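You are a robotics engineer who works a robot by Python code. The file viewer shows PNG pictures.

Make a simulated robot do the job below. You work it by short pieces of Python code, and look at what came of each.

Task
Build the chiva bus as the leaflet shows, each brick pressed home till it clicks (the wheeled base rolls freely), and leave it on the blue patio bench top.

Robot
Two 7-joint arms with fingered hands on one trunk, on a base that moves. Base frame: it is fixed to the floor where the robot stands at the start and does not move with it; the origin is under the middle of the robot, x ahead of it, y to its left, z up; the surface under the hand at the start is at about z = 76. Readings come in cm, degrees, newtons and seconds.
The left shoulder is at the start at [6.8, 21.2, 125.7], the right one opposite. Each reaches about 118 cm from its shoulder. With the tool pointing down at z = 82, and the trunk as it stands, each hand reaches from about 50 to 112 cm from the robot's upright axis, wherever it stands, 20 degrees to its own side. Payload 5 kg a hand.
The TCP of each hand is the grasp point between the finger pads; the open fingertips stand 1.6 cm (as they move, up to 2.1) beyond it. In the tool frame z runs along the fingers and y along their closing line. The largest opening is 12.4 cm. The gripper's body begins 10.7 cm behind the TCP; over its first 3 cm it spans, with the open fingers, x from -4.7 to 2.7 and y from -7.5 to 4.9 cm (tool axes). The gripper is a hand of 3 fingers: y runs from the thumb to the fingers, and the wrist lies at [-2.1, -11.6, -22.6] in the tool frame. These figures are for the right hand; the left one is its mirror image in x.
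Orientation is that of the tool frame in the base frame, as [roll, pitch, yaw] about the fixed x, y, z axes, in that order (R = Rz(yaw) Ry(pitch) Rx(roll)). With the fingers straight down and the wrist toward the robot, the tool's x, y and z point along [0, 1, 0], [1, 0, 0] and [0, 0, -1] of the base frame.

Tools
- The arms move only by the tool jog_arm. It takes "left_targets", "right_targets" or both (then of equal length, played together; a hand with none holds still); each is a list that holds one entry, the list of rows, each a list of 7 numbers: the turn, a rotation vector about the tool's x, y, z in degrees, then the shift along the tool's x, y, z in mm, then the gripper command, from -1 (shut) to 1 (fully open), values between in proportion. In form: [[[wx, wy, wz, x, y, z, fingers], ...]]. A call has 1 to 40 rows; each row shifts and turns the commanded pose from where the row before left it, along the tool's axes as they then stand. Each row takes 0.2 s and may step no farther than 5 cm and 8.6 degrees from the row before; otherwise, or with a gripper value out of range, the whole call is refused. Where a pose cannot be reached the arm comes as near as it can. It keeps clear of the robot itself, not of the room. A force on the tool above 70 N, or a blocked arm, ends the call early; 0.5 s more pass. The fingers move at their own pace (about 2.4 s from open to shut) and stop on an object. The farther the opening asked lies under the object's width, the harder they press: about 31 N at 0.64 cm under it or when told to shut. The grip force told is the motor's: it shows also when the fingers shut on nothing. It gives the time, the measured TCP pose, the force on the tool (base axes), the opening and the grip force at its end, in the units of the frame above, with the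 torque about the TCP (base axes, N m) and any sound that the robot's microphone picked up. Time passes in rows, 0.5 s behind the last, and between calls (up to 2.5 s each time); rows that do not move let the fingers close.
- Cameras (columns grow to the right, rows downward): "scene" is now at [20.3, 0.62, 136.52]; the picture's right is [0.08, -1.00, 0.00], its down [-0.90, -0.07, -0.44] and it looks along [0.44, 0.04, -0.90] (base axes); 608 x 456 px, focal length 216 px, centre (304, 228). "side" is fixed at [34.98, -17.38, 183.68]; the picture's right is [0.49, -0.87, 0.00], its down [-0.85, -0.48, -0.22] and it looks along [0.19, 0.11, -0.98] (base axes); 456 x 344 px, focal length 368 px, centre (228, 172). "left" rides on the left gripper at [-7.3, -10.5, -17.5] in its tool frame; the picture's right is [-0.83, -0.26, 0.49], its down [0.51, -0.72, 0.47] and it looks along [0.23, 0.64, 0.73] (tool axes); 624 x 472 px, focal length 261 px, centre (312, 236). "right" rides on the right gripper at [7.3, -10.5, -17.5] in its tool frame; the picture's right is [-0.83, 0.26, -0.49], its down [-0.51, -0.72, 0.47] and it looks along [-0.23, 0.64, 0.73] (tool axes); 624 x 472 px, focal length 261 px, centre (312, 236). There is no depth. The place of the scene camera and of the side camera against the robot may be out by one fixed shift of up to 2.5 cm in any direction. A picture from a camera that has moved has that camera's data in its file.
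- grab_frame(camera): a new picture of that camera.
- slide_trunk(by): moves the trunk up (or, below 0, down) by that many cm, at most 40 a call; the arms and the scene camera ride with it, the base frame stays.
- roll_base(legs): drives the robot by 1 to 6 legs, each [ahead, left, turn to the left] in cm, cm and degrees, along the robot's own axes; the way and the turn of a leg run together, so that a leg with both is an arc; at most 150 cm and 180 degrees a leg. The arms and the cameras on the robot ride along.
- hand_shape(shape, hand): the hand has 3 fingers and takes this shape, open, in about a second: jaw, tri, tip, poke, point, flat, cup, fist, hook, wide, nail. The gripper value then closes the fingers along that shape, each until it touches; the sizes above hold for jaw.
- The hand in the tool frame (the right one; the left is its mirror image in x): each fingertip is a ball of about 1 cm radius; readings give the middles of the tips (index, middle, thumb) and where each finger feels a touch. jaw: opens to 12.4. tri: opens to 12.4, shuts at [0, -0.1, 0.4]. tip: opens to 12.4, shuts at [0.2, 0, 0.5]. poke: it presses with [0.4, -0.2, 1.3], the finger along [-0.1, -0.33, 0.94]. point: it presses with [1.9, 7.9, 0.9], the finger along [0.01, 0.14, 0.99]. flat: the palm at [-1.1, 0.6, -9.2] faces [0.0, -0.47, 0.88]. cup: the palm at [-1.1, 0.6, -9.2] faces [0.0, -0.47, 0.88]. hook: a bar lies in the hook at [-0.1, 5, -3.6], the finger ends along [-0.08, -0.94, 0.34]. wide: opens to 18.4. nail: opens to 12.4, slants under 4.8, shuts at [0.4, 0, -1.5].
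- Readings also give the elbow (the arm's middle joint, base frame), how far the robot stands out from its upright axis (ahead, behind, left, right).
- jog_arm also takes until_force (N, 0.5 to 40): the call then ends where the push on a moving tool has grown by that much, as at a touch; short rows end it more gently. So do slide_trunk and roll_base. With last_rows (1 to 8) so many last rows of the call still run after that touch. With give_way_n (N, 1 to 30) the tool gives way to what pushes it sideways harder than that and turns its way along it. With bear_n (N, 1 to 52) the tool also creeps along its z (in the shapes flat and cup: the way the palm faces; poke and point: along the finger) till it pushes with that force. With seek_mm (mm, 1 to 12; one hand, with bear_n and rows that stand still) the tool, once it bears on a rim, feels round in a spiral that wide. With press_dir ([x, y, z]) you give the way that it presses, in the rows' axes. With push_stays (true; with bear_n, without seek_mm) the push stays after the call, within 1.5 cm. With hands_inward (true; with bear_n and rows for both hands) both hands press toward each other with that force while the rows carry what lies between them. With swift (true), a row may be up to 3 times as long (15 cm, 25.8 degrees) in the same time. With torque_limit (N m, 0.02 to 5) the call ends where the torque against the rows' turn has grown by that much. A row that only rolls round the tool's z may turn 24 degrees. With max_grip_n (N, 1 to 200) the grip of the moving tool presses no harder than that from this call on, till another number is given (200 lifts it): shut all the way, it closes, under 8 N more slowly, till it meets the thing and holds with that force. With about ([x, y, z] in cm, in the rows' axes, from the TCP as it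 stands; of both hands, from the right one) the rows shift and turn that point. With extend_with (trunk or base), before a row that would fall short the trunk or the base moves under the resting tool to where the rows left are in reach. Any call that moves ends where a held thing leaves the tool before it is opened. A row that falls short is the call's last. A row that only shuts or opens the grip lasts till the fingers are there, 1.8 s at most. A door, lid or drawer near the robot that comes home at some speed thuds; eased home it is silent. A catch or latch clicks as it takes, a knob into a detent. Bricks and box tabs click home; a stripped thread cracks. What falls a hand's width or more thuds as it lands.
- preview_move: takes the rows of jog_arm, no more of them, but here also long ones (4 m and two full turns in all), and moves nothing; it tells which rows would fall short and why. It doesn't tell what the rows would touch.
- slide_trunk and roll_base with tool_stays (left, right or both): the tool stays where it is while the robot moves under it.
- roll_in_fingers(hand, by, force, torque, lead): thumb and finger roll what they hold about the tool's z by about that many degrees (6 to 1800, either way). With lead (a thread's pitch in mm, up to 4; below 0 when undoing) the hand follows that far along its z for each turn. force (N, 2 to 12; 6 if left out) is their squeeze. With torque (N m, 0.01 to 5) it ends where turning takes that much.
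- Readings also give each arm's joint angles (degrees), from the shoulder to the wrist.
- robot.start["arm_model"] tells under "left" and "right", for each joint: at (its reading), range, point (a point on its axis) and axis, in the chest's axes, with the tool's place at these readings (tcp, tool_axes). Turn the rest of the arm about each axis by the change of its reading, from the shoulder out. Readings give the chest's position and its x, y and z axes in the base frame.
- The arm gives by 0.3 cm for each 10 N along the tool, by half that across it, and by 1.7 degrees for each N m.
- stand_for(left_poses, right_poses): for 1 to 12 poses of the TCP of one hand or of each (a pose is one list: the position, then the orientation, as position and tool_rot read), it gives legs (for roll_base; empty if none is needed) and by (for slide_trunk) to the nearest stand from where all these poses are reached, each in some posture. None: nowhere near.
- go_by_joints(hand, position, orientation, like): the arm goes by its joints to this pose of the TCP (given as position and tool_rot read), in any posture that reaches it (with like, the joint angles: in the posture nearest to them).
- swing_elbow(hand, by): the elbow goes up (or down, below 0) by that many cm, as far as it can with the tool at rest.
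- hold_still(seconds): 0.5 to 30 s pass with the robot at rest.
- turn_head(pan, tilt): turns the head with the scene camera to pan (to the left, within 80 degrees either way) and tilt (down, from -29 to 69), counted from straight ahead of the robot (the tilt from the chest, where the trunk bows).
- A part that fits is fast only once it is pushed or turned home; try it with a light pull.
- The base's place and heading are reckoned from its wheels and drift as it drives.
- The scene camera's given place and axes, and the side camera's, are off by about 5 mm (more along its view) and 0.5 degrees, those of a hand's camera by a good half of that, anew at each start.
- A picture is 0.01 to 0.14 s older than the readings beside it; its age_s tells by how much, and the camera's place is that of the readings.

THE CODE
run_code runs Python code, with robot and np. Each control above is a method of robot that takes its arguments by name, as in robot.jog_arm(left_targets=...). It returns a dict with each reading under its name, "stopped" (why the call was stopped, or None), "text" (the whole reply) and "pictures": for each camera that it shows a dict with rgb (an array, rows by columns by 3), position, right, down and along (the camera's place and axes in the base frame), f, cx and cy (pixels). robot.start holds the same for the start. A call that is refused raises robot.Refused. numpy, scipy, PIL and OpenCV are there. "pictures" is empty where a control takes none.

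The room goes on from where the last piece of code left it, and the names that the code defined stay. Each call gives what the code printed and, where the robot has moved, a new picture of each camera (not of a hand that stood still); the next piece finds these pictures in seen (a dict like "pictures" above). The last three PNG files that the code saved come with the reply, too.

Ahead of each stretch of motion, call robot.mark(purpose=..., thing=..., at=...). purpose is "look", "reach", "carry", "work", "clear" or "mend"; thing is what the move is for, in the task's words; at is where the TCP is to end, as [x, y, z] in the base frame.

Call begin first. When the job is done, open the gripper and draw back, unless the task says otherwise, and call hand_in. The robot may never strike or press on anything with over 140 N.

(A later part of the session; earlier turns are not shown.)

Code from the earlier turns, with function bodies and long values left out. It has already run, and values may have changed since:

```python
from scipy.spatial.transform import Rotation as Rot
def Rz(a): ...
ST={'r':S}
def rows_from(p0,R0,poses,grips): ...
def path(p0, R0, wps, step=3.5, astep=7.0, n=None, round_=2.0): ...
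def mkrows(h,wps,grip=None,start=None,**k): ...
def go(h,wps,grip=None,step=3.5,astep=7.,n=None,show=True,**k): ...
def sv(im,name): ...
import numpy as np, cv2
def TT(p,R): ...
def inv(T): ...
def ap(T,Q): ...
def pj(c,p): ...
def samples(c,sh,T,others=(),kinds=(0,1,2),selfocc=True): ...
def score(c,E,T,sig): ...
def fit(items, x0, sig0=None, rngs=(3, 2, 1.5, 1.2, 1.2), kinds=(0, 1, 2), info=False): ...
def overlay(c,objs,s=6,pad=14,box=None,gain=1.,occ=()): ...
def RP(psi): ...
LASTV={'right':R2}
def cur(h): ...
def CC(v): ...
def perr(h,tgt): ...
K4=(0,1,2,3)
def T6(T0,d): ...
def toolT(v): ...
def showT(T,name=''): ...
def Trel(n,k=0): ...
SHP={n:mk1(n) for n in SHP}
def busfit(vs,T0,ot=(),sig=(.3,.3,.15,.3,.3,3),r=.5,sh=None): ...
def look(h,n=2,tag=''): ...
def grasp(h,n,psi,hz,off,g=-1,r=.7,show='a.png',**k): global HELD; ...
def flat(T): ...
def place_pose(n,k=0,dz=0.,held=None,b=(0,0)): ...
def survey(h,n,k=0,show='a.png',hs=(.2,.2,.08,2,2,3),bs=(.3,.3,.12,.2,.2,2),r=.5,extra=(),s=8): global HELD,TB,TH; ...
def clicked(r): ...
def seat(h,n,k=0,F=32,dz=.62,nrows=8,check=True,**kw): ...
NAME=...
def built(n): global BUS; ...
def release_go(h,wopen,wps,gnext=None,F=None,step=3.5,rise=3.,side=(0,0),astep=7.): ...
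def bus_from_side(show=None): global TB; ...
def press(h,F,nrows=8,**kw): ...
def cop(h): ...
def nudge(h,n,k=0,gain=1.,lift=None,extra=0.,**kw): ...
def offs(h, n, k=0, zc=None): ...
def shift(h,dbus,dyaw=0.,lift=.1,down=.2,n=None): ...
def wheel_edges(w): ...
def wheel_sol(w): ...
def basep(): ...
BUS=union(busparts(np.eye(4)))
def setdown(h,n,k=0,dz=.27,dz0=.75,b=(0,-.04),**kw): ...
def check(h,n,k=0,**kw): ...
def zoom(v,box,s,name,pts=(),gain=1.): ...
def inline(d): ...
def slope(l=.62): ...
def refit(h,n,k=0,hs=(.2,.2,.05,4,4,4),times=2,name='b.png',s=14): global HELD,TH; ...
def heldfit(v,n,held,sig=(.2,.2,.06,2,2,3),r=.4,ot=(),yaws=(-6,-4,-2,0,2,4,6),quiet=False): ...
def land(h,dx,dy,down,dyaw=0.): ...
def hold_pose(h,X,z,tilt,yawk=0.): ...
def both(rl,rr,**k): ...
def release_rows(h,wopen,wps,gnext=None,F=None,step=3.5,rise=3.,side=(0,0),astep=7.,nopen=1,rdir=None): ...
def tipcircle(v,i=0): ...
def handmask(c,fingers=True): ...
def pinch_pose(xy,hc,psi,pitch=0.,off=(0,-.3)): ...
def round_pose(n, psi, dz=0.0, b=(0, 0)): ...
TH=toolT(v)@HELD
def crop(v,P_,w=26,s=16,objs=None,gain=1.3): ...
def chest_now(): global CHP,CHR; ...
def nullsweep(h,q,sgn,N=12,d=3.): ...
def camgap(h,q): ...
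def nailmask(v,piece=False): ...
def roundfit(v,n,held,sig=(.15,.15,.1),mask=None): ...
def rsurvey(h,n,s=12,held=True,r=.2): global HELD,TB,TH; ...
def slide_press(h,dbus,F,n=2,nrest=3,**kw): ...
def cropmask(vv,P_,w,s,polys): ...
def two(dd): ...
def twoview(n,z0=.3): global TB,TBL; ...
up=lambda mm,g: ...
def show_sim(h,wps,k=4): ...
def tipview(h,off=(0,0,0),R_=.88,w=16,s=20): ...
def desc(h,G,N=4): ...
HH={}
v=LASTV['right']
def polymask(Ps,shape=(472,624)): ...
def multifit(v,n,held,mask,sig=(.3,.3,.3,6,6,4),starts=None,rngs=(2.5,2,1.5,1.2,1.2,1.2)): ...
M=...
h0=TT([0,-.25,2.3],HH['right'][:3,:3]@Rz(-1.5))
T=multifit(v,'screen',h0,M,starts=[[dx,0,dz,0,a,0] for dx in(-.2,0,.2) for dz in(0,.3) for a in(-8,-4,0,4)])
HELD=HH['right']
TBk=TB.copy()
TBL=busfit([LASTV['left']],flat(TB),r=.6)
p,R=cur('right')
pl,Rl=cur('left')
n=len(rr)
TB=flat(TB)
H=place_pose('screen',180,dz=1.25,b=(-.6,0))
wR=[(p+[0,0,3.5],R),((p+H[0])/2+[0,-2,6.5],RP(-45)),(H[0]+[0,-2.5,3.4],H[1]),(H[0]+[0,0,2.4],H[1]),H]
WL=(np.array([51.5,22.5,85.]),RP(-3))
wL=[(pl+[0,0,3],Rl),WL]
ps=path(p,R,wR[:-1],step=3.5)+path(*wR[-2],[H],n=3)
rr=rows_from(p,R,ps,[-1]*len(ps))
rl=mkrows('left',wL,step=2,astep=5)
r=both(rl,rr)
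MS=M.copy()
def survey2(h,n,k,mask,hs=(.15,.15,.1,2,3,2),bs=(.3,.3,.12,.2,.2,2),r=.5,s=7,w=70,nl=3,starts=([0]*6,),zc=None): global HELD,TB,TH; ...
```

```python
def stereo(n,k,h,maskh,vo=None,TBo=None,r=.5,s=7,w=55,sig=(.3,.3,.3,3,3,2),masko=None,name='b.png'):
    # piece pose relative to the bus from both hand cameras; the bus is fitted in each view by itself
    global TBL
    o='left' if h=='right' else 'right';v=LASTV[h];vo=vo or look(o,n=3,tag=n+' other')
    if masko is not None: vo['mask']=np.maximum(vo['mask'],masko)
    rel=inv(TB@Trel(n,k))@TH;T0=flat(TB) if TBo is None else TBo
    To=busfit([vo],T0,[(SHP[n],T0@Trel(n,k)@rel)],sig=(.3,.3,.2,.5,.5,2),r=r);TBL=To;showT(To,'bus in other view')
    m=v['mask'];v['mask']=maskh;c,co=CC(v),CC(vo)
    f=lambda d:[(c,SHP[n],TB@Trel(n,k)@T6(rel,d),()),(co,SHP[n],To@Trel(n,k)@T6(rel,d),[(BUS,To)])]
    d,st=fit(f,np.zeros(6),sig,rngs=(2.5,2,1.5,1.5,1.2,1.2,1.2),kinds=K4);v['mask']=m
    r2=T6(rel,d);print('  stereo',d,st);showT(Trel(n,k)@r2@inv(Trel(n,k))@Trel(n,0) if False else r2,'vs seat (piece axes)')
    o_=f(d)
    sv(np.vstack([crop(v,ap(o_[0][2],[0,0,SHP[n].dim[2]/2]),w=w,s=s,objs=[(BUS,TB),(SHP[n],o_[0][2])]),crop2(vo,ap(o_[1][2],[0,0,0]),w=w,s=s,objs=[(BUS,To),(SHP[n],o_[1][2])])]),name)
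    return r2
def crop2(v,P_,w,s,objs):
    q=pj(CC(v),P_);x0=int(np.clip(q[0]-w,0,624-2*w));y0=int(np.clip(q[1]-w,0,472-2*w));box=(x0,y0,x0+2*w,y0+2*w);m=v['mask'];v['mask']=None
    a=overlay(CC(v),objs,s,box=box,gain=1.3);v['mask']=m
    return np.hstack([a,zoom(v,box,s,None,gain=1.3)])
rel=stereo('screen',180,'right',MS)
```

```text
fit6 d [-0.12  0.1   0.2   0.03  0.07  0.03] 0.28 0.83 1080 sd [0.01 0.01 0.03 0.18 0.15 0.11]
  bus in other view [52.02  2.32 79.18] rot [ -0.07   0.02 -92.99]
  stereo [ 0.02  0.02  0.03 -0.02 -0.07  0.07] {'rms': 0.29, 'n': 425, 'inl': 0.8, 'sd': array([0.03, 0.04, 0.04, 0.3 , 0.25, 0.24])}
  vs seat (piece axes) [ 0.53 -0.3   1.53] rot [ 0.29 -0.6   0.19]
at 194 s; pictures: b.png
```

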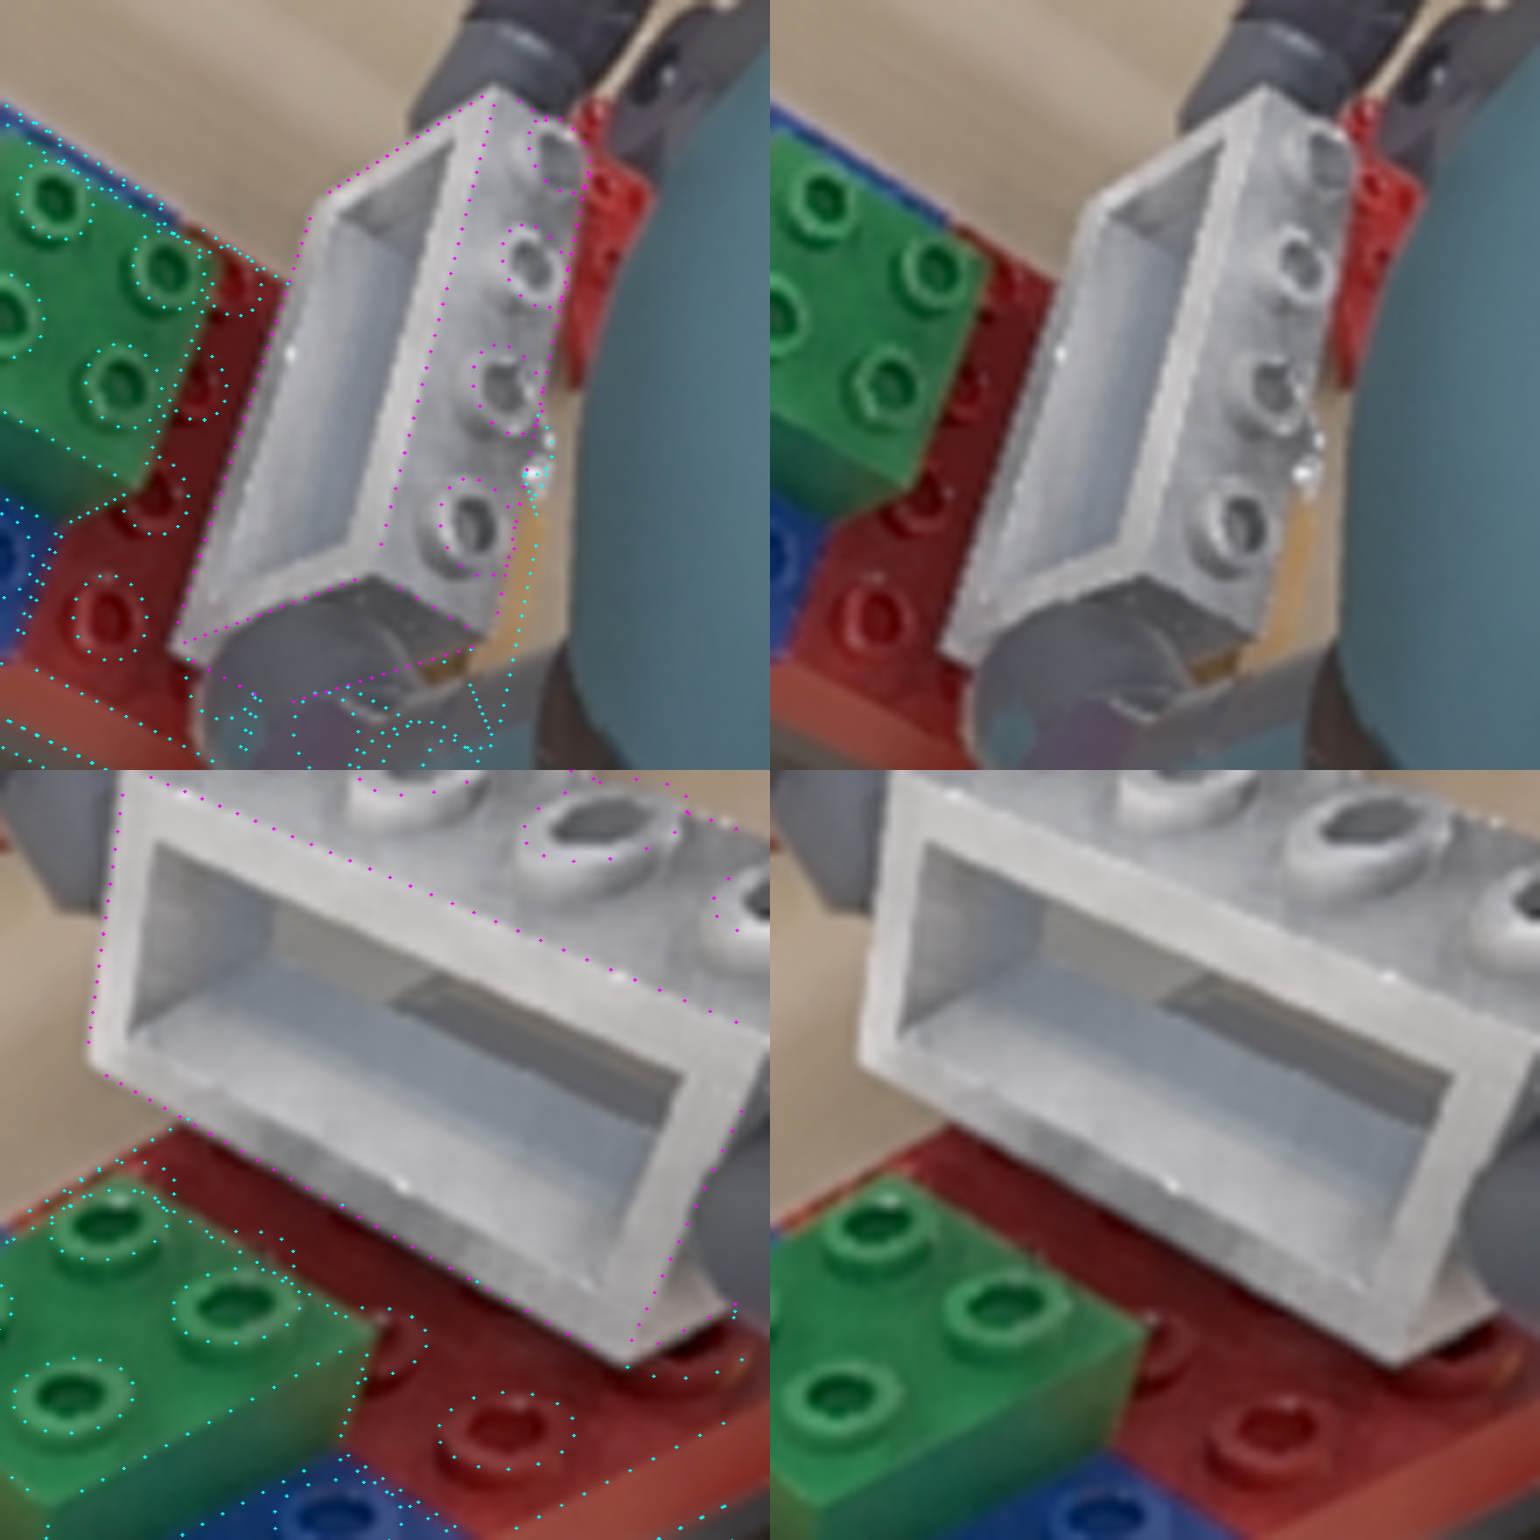

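```python
TH=TB@Trel('screen',180)@rel;HELD=inv(toolT(LASTV['right']))@TH
A=place_pose('screen',180,dz=.55,b=(-.03,-.02));robot.mark(purpose='work',thing=NAME['screen'],at=[float(a) for a in place_pose('screen',180)[0]])
r=go('right',[A],n=3)
d,yaw=survey2('right','screen',180,MS,s=6,r=.25)
rel=stereo('screen',180,'right',MS,TBo=TBL,r=.2)
```

```text
t 194.9 stopped None
right [51.97, -0.42, 83.45] [177.9, 6.9, 85.9] F [-0.3, 0.0, -0.2] T [0.0, 0.01, 0.0] w 6.06 gf 20.3 q [48.7, 32.8, -38.3, 123.8, 8.7, -96.3, 45.8]
  | left_touch: [[-0.07, 3.23, 0.46], -, [0.03, -3.15, 0.46]]
  | right_touch: [[0.1, 3.23, -0.53], -, [0.1, -3.14, -0.48]]
  | right joints allow a turn about the tool's z of: [30.0, -250.0]
  s 5.0 rms 0.27 inl 0.81 [ 0.23 -0.25  1.9 ] rot [-178.39    7.28   -0.64]
  fit6 d [-0.04  0.01  0.01 -0.1  -0.02 -0.09] 0.31 0.8 1085 sd [0.01 0.01 0.03 0.14 0.13 0.11]
  bus [51.95  1.93 78.99] rot [  0.02  -0.1  -93.12]
  piece vs seat (piece axes) [0.09 0.06 0.6 ] rot [-0.27 -0.43  0.06]
  offset [-0.09 -0.06  0.6 ] yaw 0.06
  fit6 d [-0.05  0.05  0.02 -0.04 -0.04  0.01] 0.28 0.85 1057 sd [0.01 0.01 0.03 0.18 0.16 0.11]
  bus in other view [52.01  2.33 79.2 ] rot [ -0.03  -0.02 -92.98]
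  stereo [-0.01 -0.03 -0.02 -0.24  0.05  0.16] {'rms': 0.29, 'n': 406, 'inl': 0.78, 'sd': array([0.03, 0.04, 0.04, 0.32, 0.26, 0.25])}
  vs seat (piece axes) [0.08 0.03 0.58] rot [-0.52 -0.38  0.22]
at 195 s; pictures: scene, right, side, a.png, b.png
```

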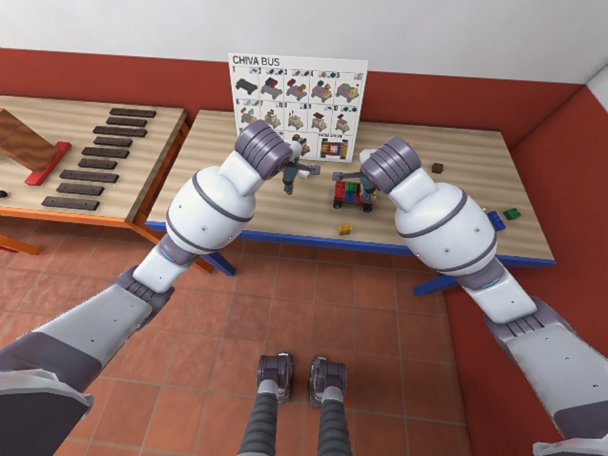

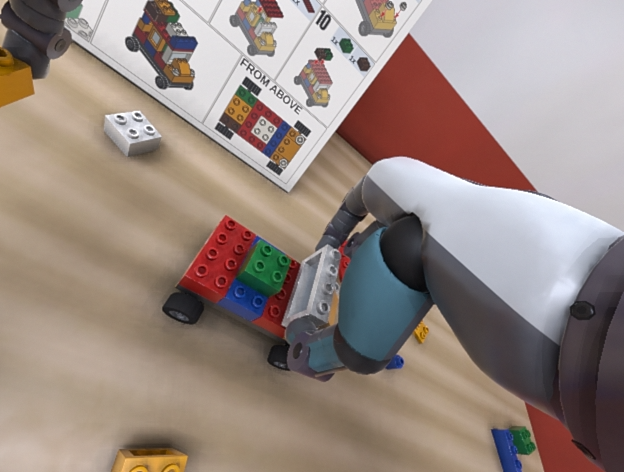

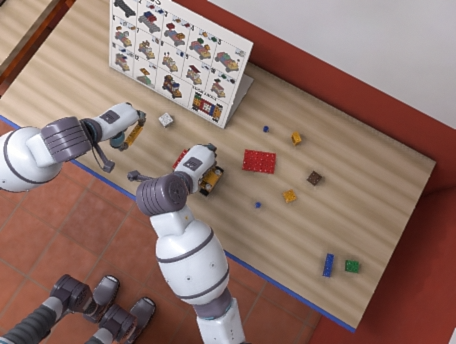

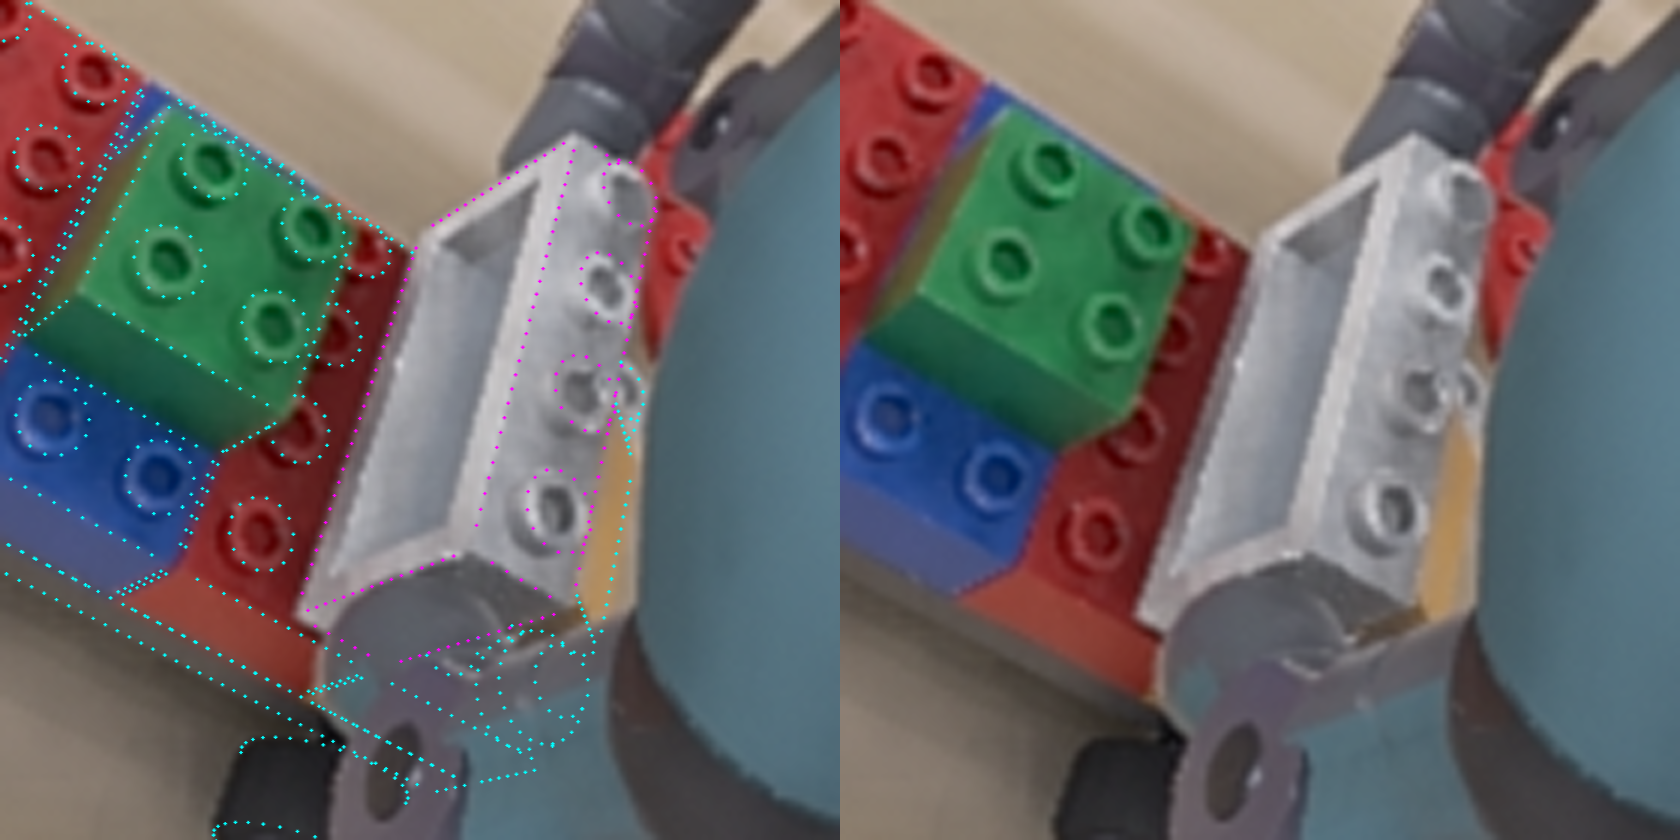

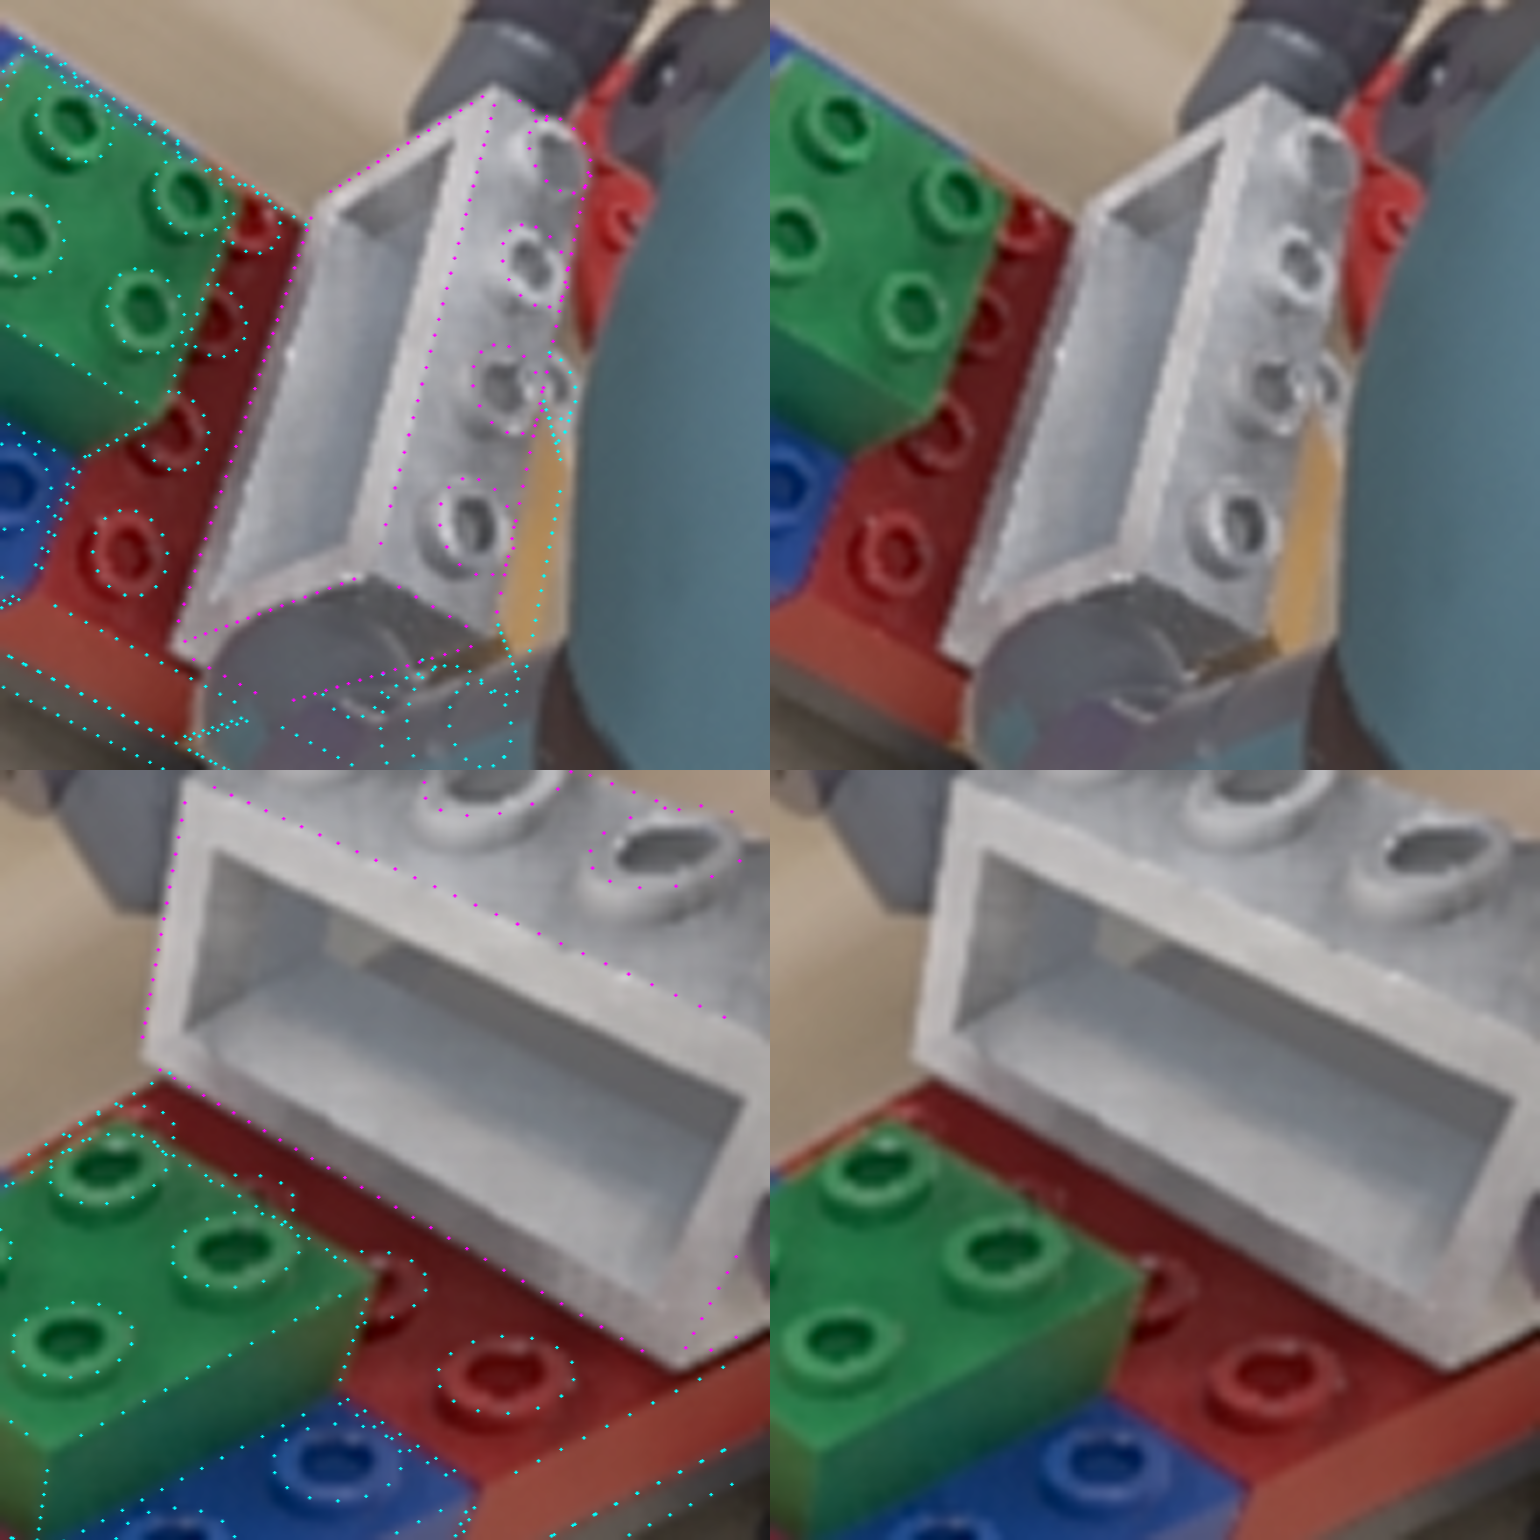

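```python
r=land('right',.08,.0,.36)
d,yaw=survey2('right','screen',180,MS,s=6,r=.15)
rel=stereo('screen',180,'right',MS,TBo=TBL,r=.15)
def vdown(h): return [float(a) for a in cur(h)[1].T@[0,0,-1]]
if abs(rel[0,3])<.07 and abs(rel[1,3])<.08:
    ok=press('right',24,nrows=7,press_dir=vdown('right'))
    d,yaw=survey2('right','screen',180,MS,s=6,r=.15,starts=[[0,0,z,0,a,0] for a in(-2,0,2) for z in (0,.2)])
    rel=stereo('screen',180,'right',MS,TBo=TBL,r=.15)
```

```text
t 196.0 stopped None
right [51.93, -0.32, 83.29] [177.9, 7.0, 85.8] F [0.6, 0.2, 4.7] T [0.03, 0.04, -0.05] w 6.07 gf 19.8 q [48.5, 32.8, -38.3, 123.6, 8.5, -95.9, 45.9]
  | left_touch: [[-0.03, 3.22, 0.53], -, [0.06, -3.13, 0.42]]
  | right_touch: [[0.12, 3.08, -0.43], -, [0.11, -3.24, -0.51]]
  | right joints allow a turn about the tool's z of: [50.0, -250.0]
  s 5.1 rms 0.29 inl 0.80 [ 0.18 -0.25  1.89] rot [-178.54    6.73   -0.83]
  fit6 d [-0.01  0.02  0.05 -0.11 -0.03 -0.07] 0.31 0.77 1070 sd [0.01 0.01 0.03 0.14 0.13 0.1 ]
  bus [51.95  1.96 79.04] rot [  0.04  -0.11 -93.19]
  piece vs seat (piece axes) [0.07 0.02 0.38] rot [-0.37  0.09  0.19]
  offset [-0.07 -0.02  0.38] yaw 0.19
  fit6 d [-0.01  0.03  0.01 -0.05 -0.03 -0.05] 0.27 0.86 1060 sd [0.01 0.01 0.03 0.17 0.15 0.11]
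  bus in other view [52.01  2.29 79.2 ] rot [ -0.    -0.06 -93.03]
  stereo [ 0.01  0.02  0.03 -0.09  0.19  0.09] {'rms': 0.3, 'n': 407, 'inl': 0.79, 'sd': array([0.03, 0.04, 0.04, 0.32, 0.26, 0.25])}
  vs seat (piece axes) [0.08 0.04 0.42] rot [-0.46  0.28  0.28]
at 196 s; pictures: scene, side, a.png, b.png
```

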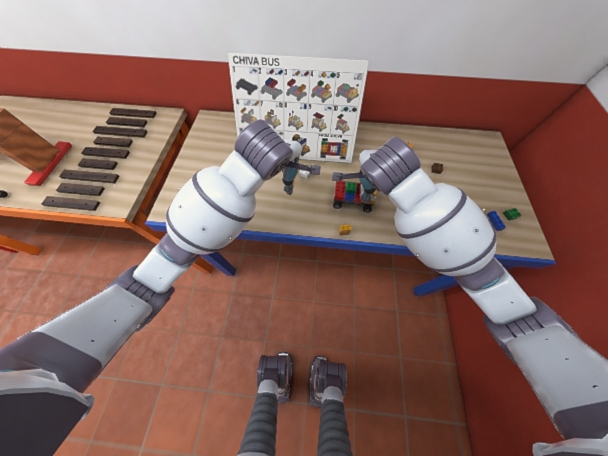

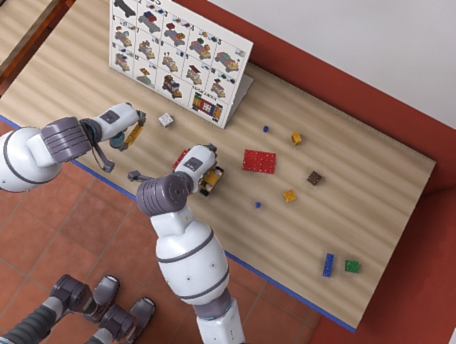

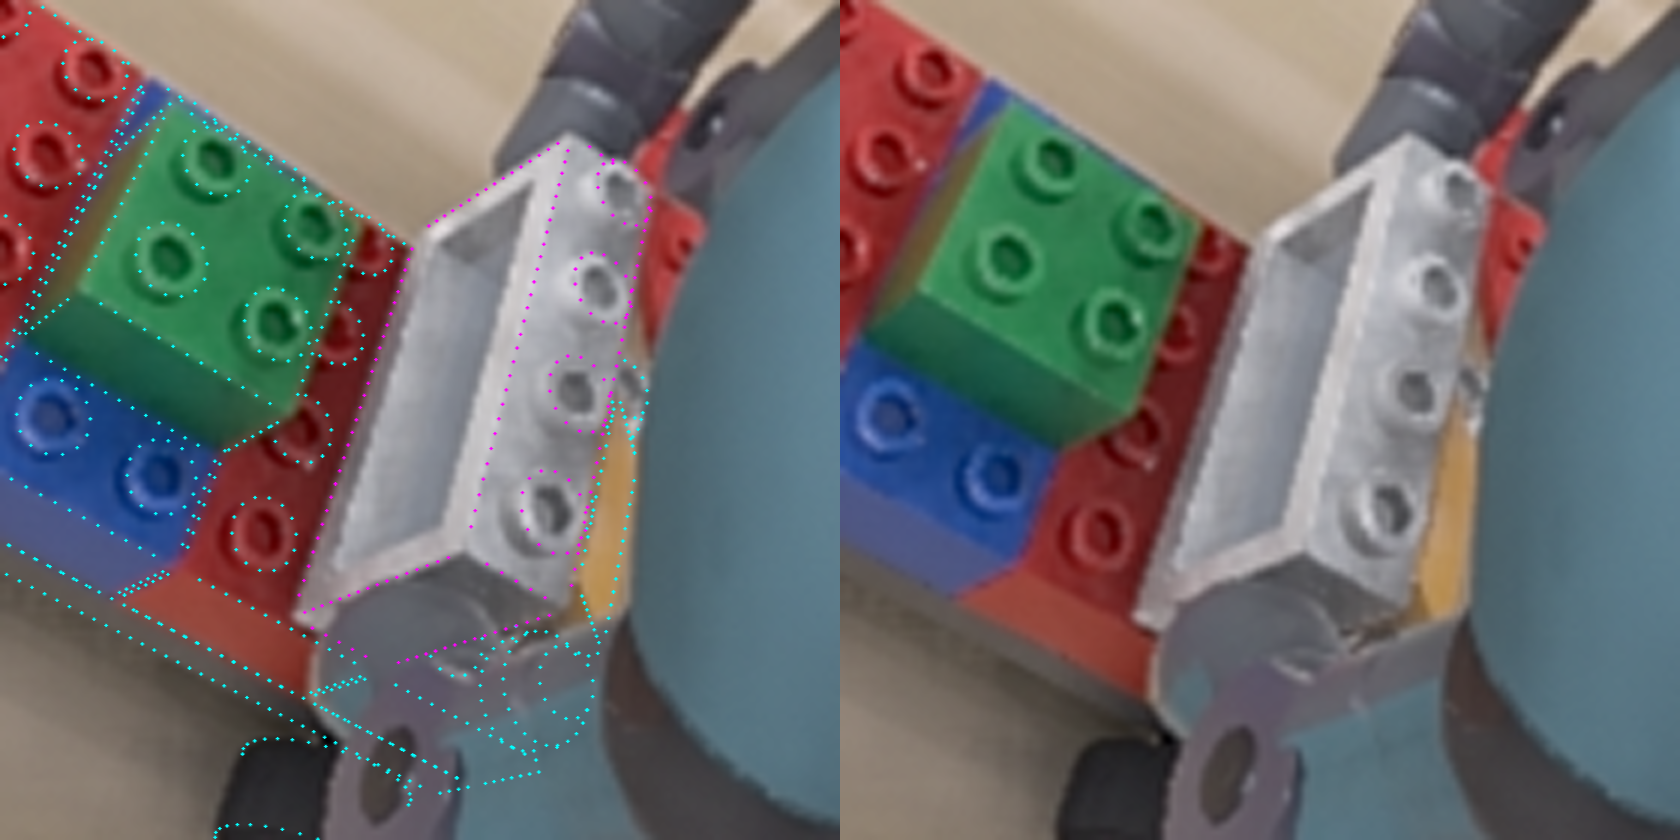

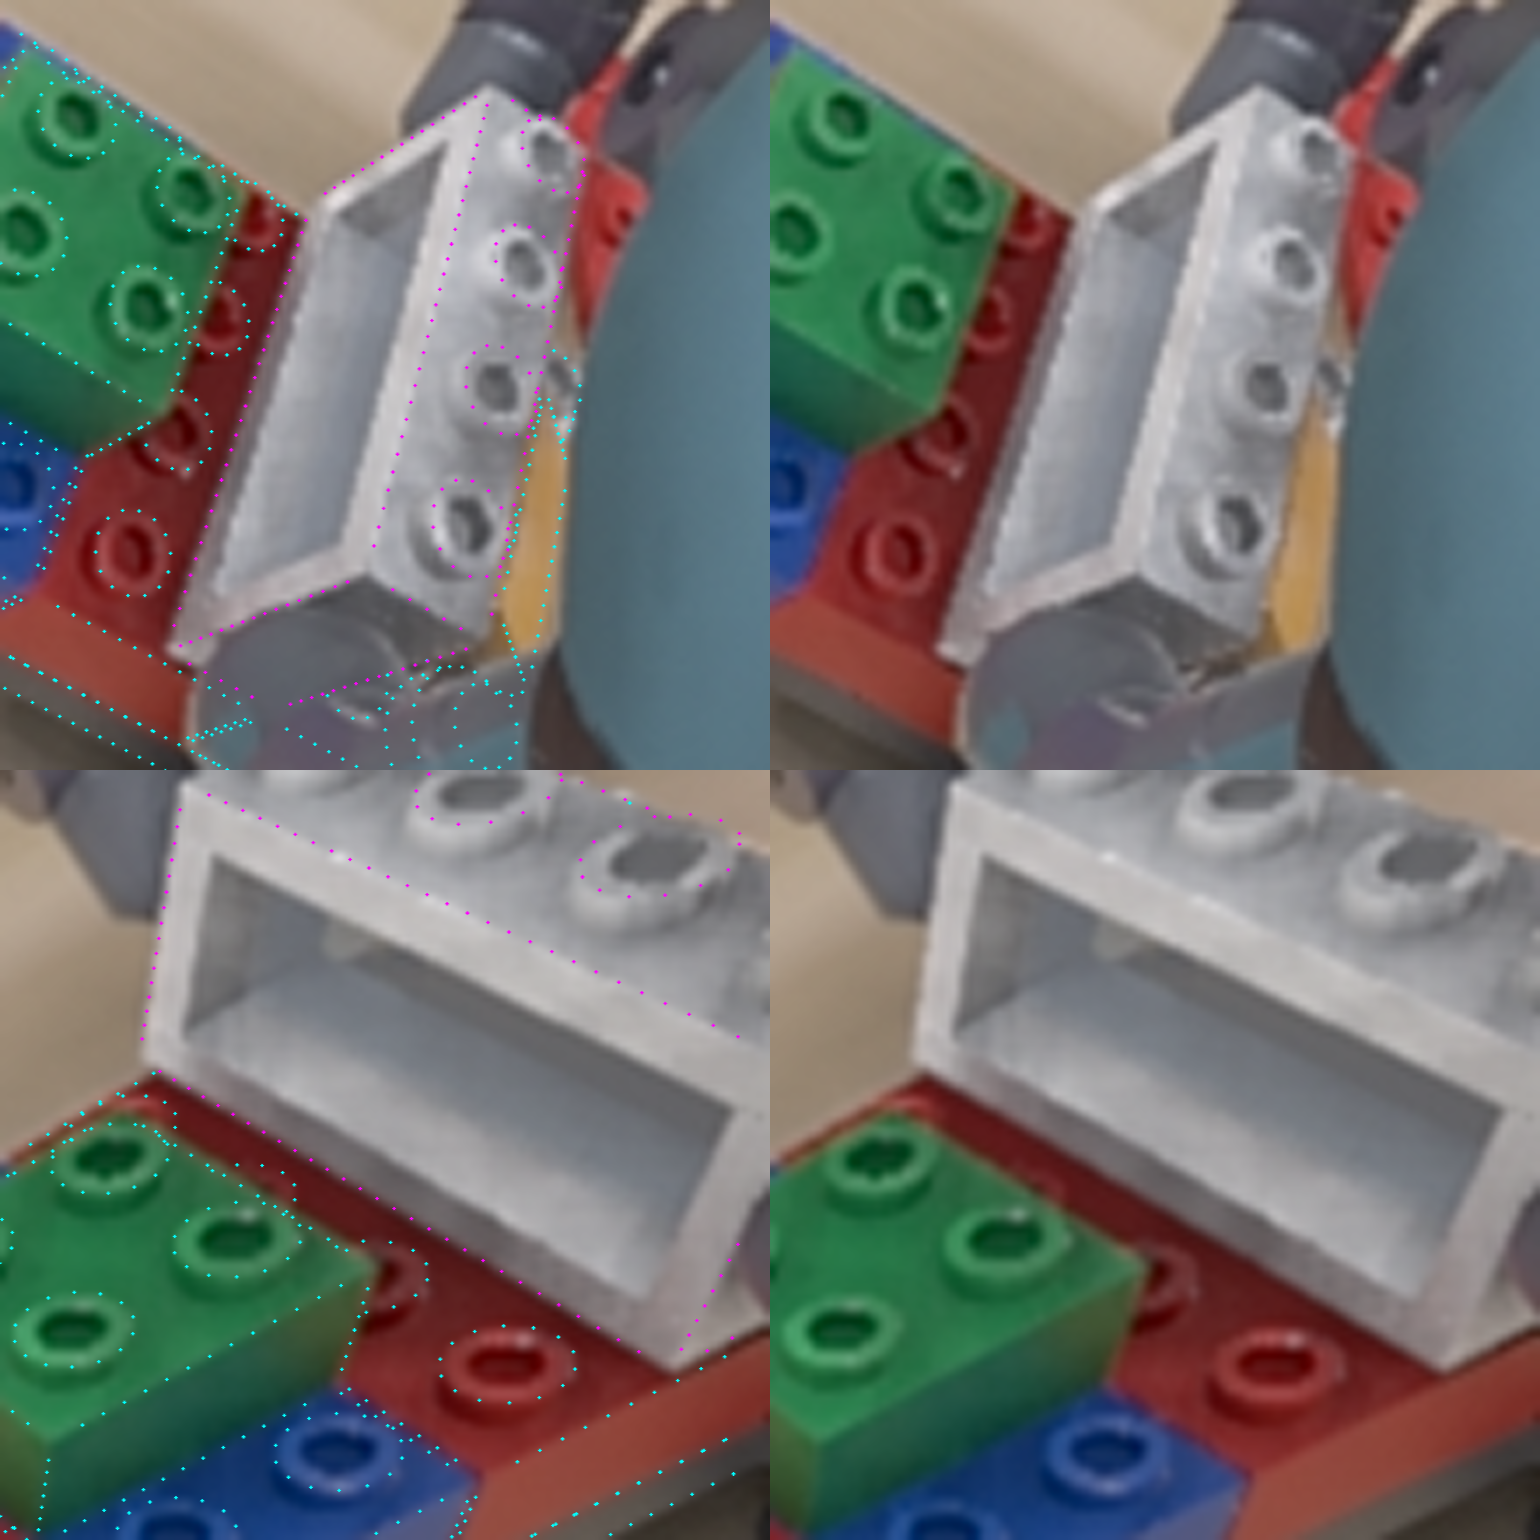

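```python
ok=press('right',24,nrows=7,press_dir=vdown('right'));print(ST['r']['right_fingertips'])
d,yaw=survey2('right','screen',180,MS,s=6,r=.15,starts=[[0,0,z,0,a,0] for a in(-2,0,2) for z in (0,.2)])
rel=stereo('screen',180,'right',MS,TBo=TBL,r=.15)
```

```text
t 198.0 stopped None
right [51.95, -0.26, 82.56] [177.7, 6.7, 85.7] F [-2.2, 0.6, 22.9] T [0.03, 0.09, -0.07] w 5.93 gf 20.4 q [47.9, 32.7, -38.3, 123.1, 7.9, -94.8, 46.0]
  | left_touch: [[-0.02, 3.24, 0.5], -, [-0.08, -3.23, 0.39]]
  | right_touch: [[0.17, 3.2, -0.62], -, [0.09, -3.23, -0.57]]
  | right joints allow a turn about the tool's z of: [50.0, -250.0]
  | heard: click
CLICK
[[0.28, 3.83, -0.55], [-1.31, -0.26, -7.05], [0.08, -3.84, -0.62]]
  s 4.5 rms 0.29 inl 0.77 [ 0.18 -0.18  1.64] rot [-178.02    7.54   -1.2 ]
  s 4.5 rms 0.29 inl 0.77 [ 0.18 -0.19  1.64] rot [-177.92    7.54   -1.19]
  s 4.5 rms 0.30 inl 0.75 [ 0.14 -0.12  1.77] rot [-177.84    7.75   -1.46]
  fit6 d [ 0.05  0.1  -0.09 -0.18 -0.02 -0.04] 0.31 0.79 1055 sd [0.01 0.01 0.03 0.14 0.13 0.11]
  bus [52.01  2.15 78.96] rot [  0.03  -0.18 -93.23]
  piece vs seat (piece axes) [ 0.03 -0.03  0.01] rot [-0.13 -0.97  0.55]
  offset [-0.03  0.03  0.01] yaw 0.55
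  fit6 d [-0.01  0.   -0.07 -0.07 -0.03 -0.01] 0.27 0.83 1069 sd [0.01 0.01 0.03 0.17 0.15 0.11]
  bus in other view [51.93  2.38 79.13] rot [  0.03  -0.14 -93.04]
  stereo [ 0.03  0.05  0.08 -0.01  0.19 -0.13] {'rms': 0.31, 'n': 421, 'inl': 0.79, 'sd': array([0.03, 0.04, 0.04, 0.31, 0.27, 0.24])}
  vs seat (piece axes) [0.06 0.02 0.08] rot [-0.14 -0.78  0.42]
at 198 s; pictures: scene, right, side, a.png, b.png
```

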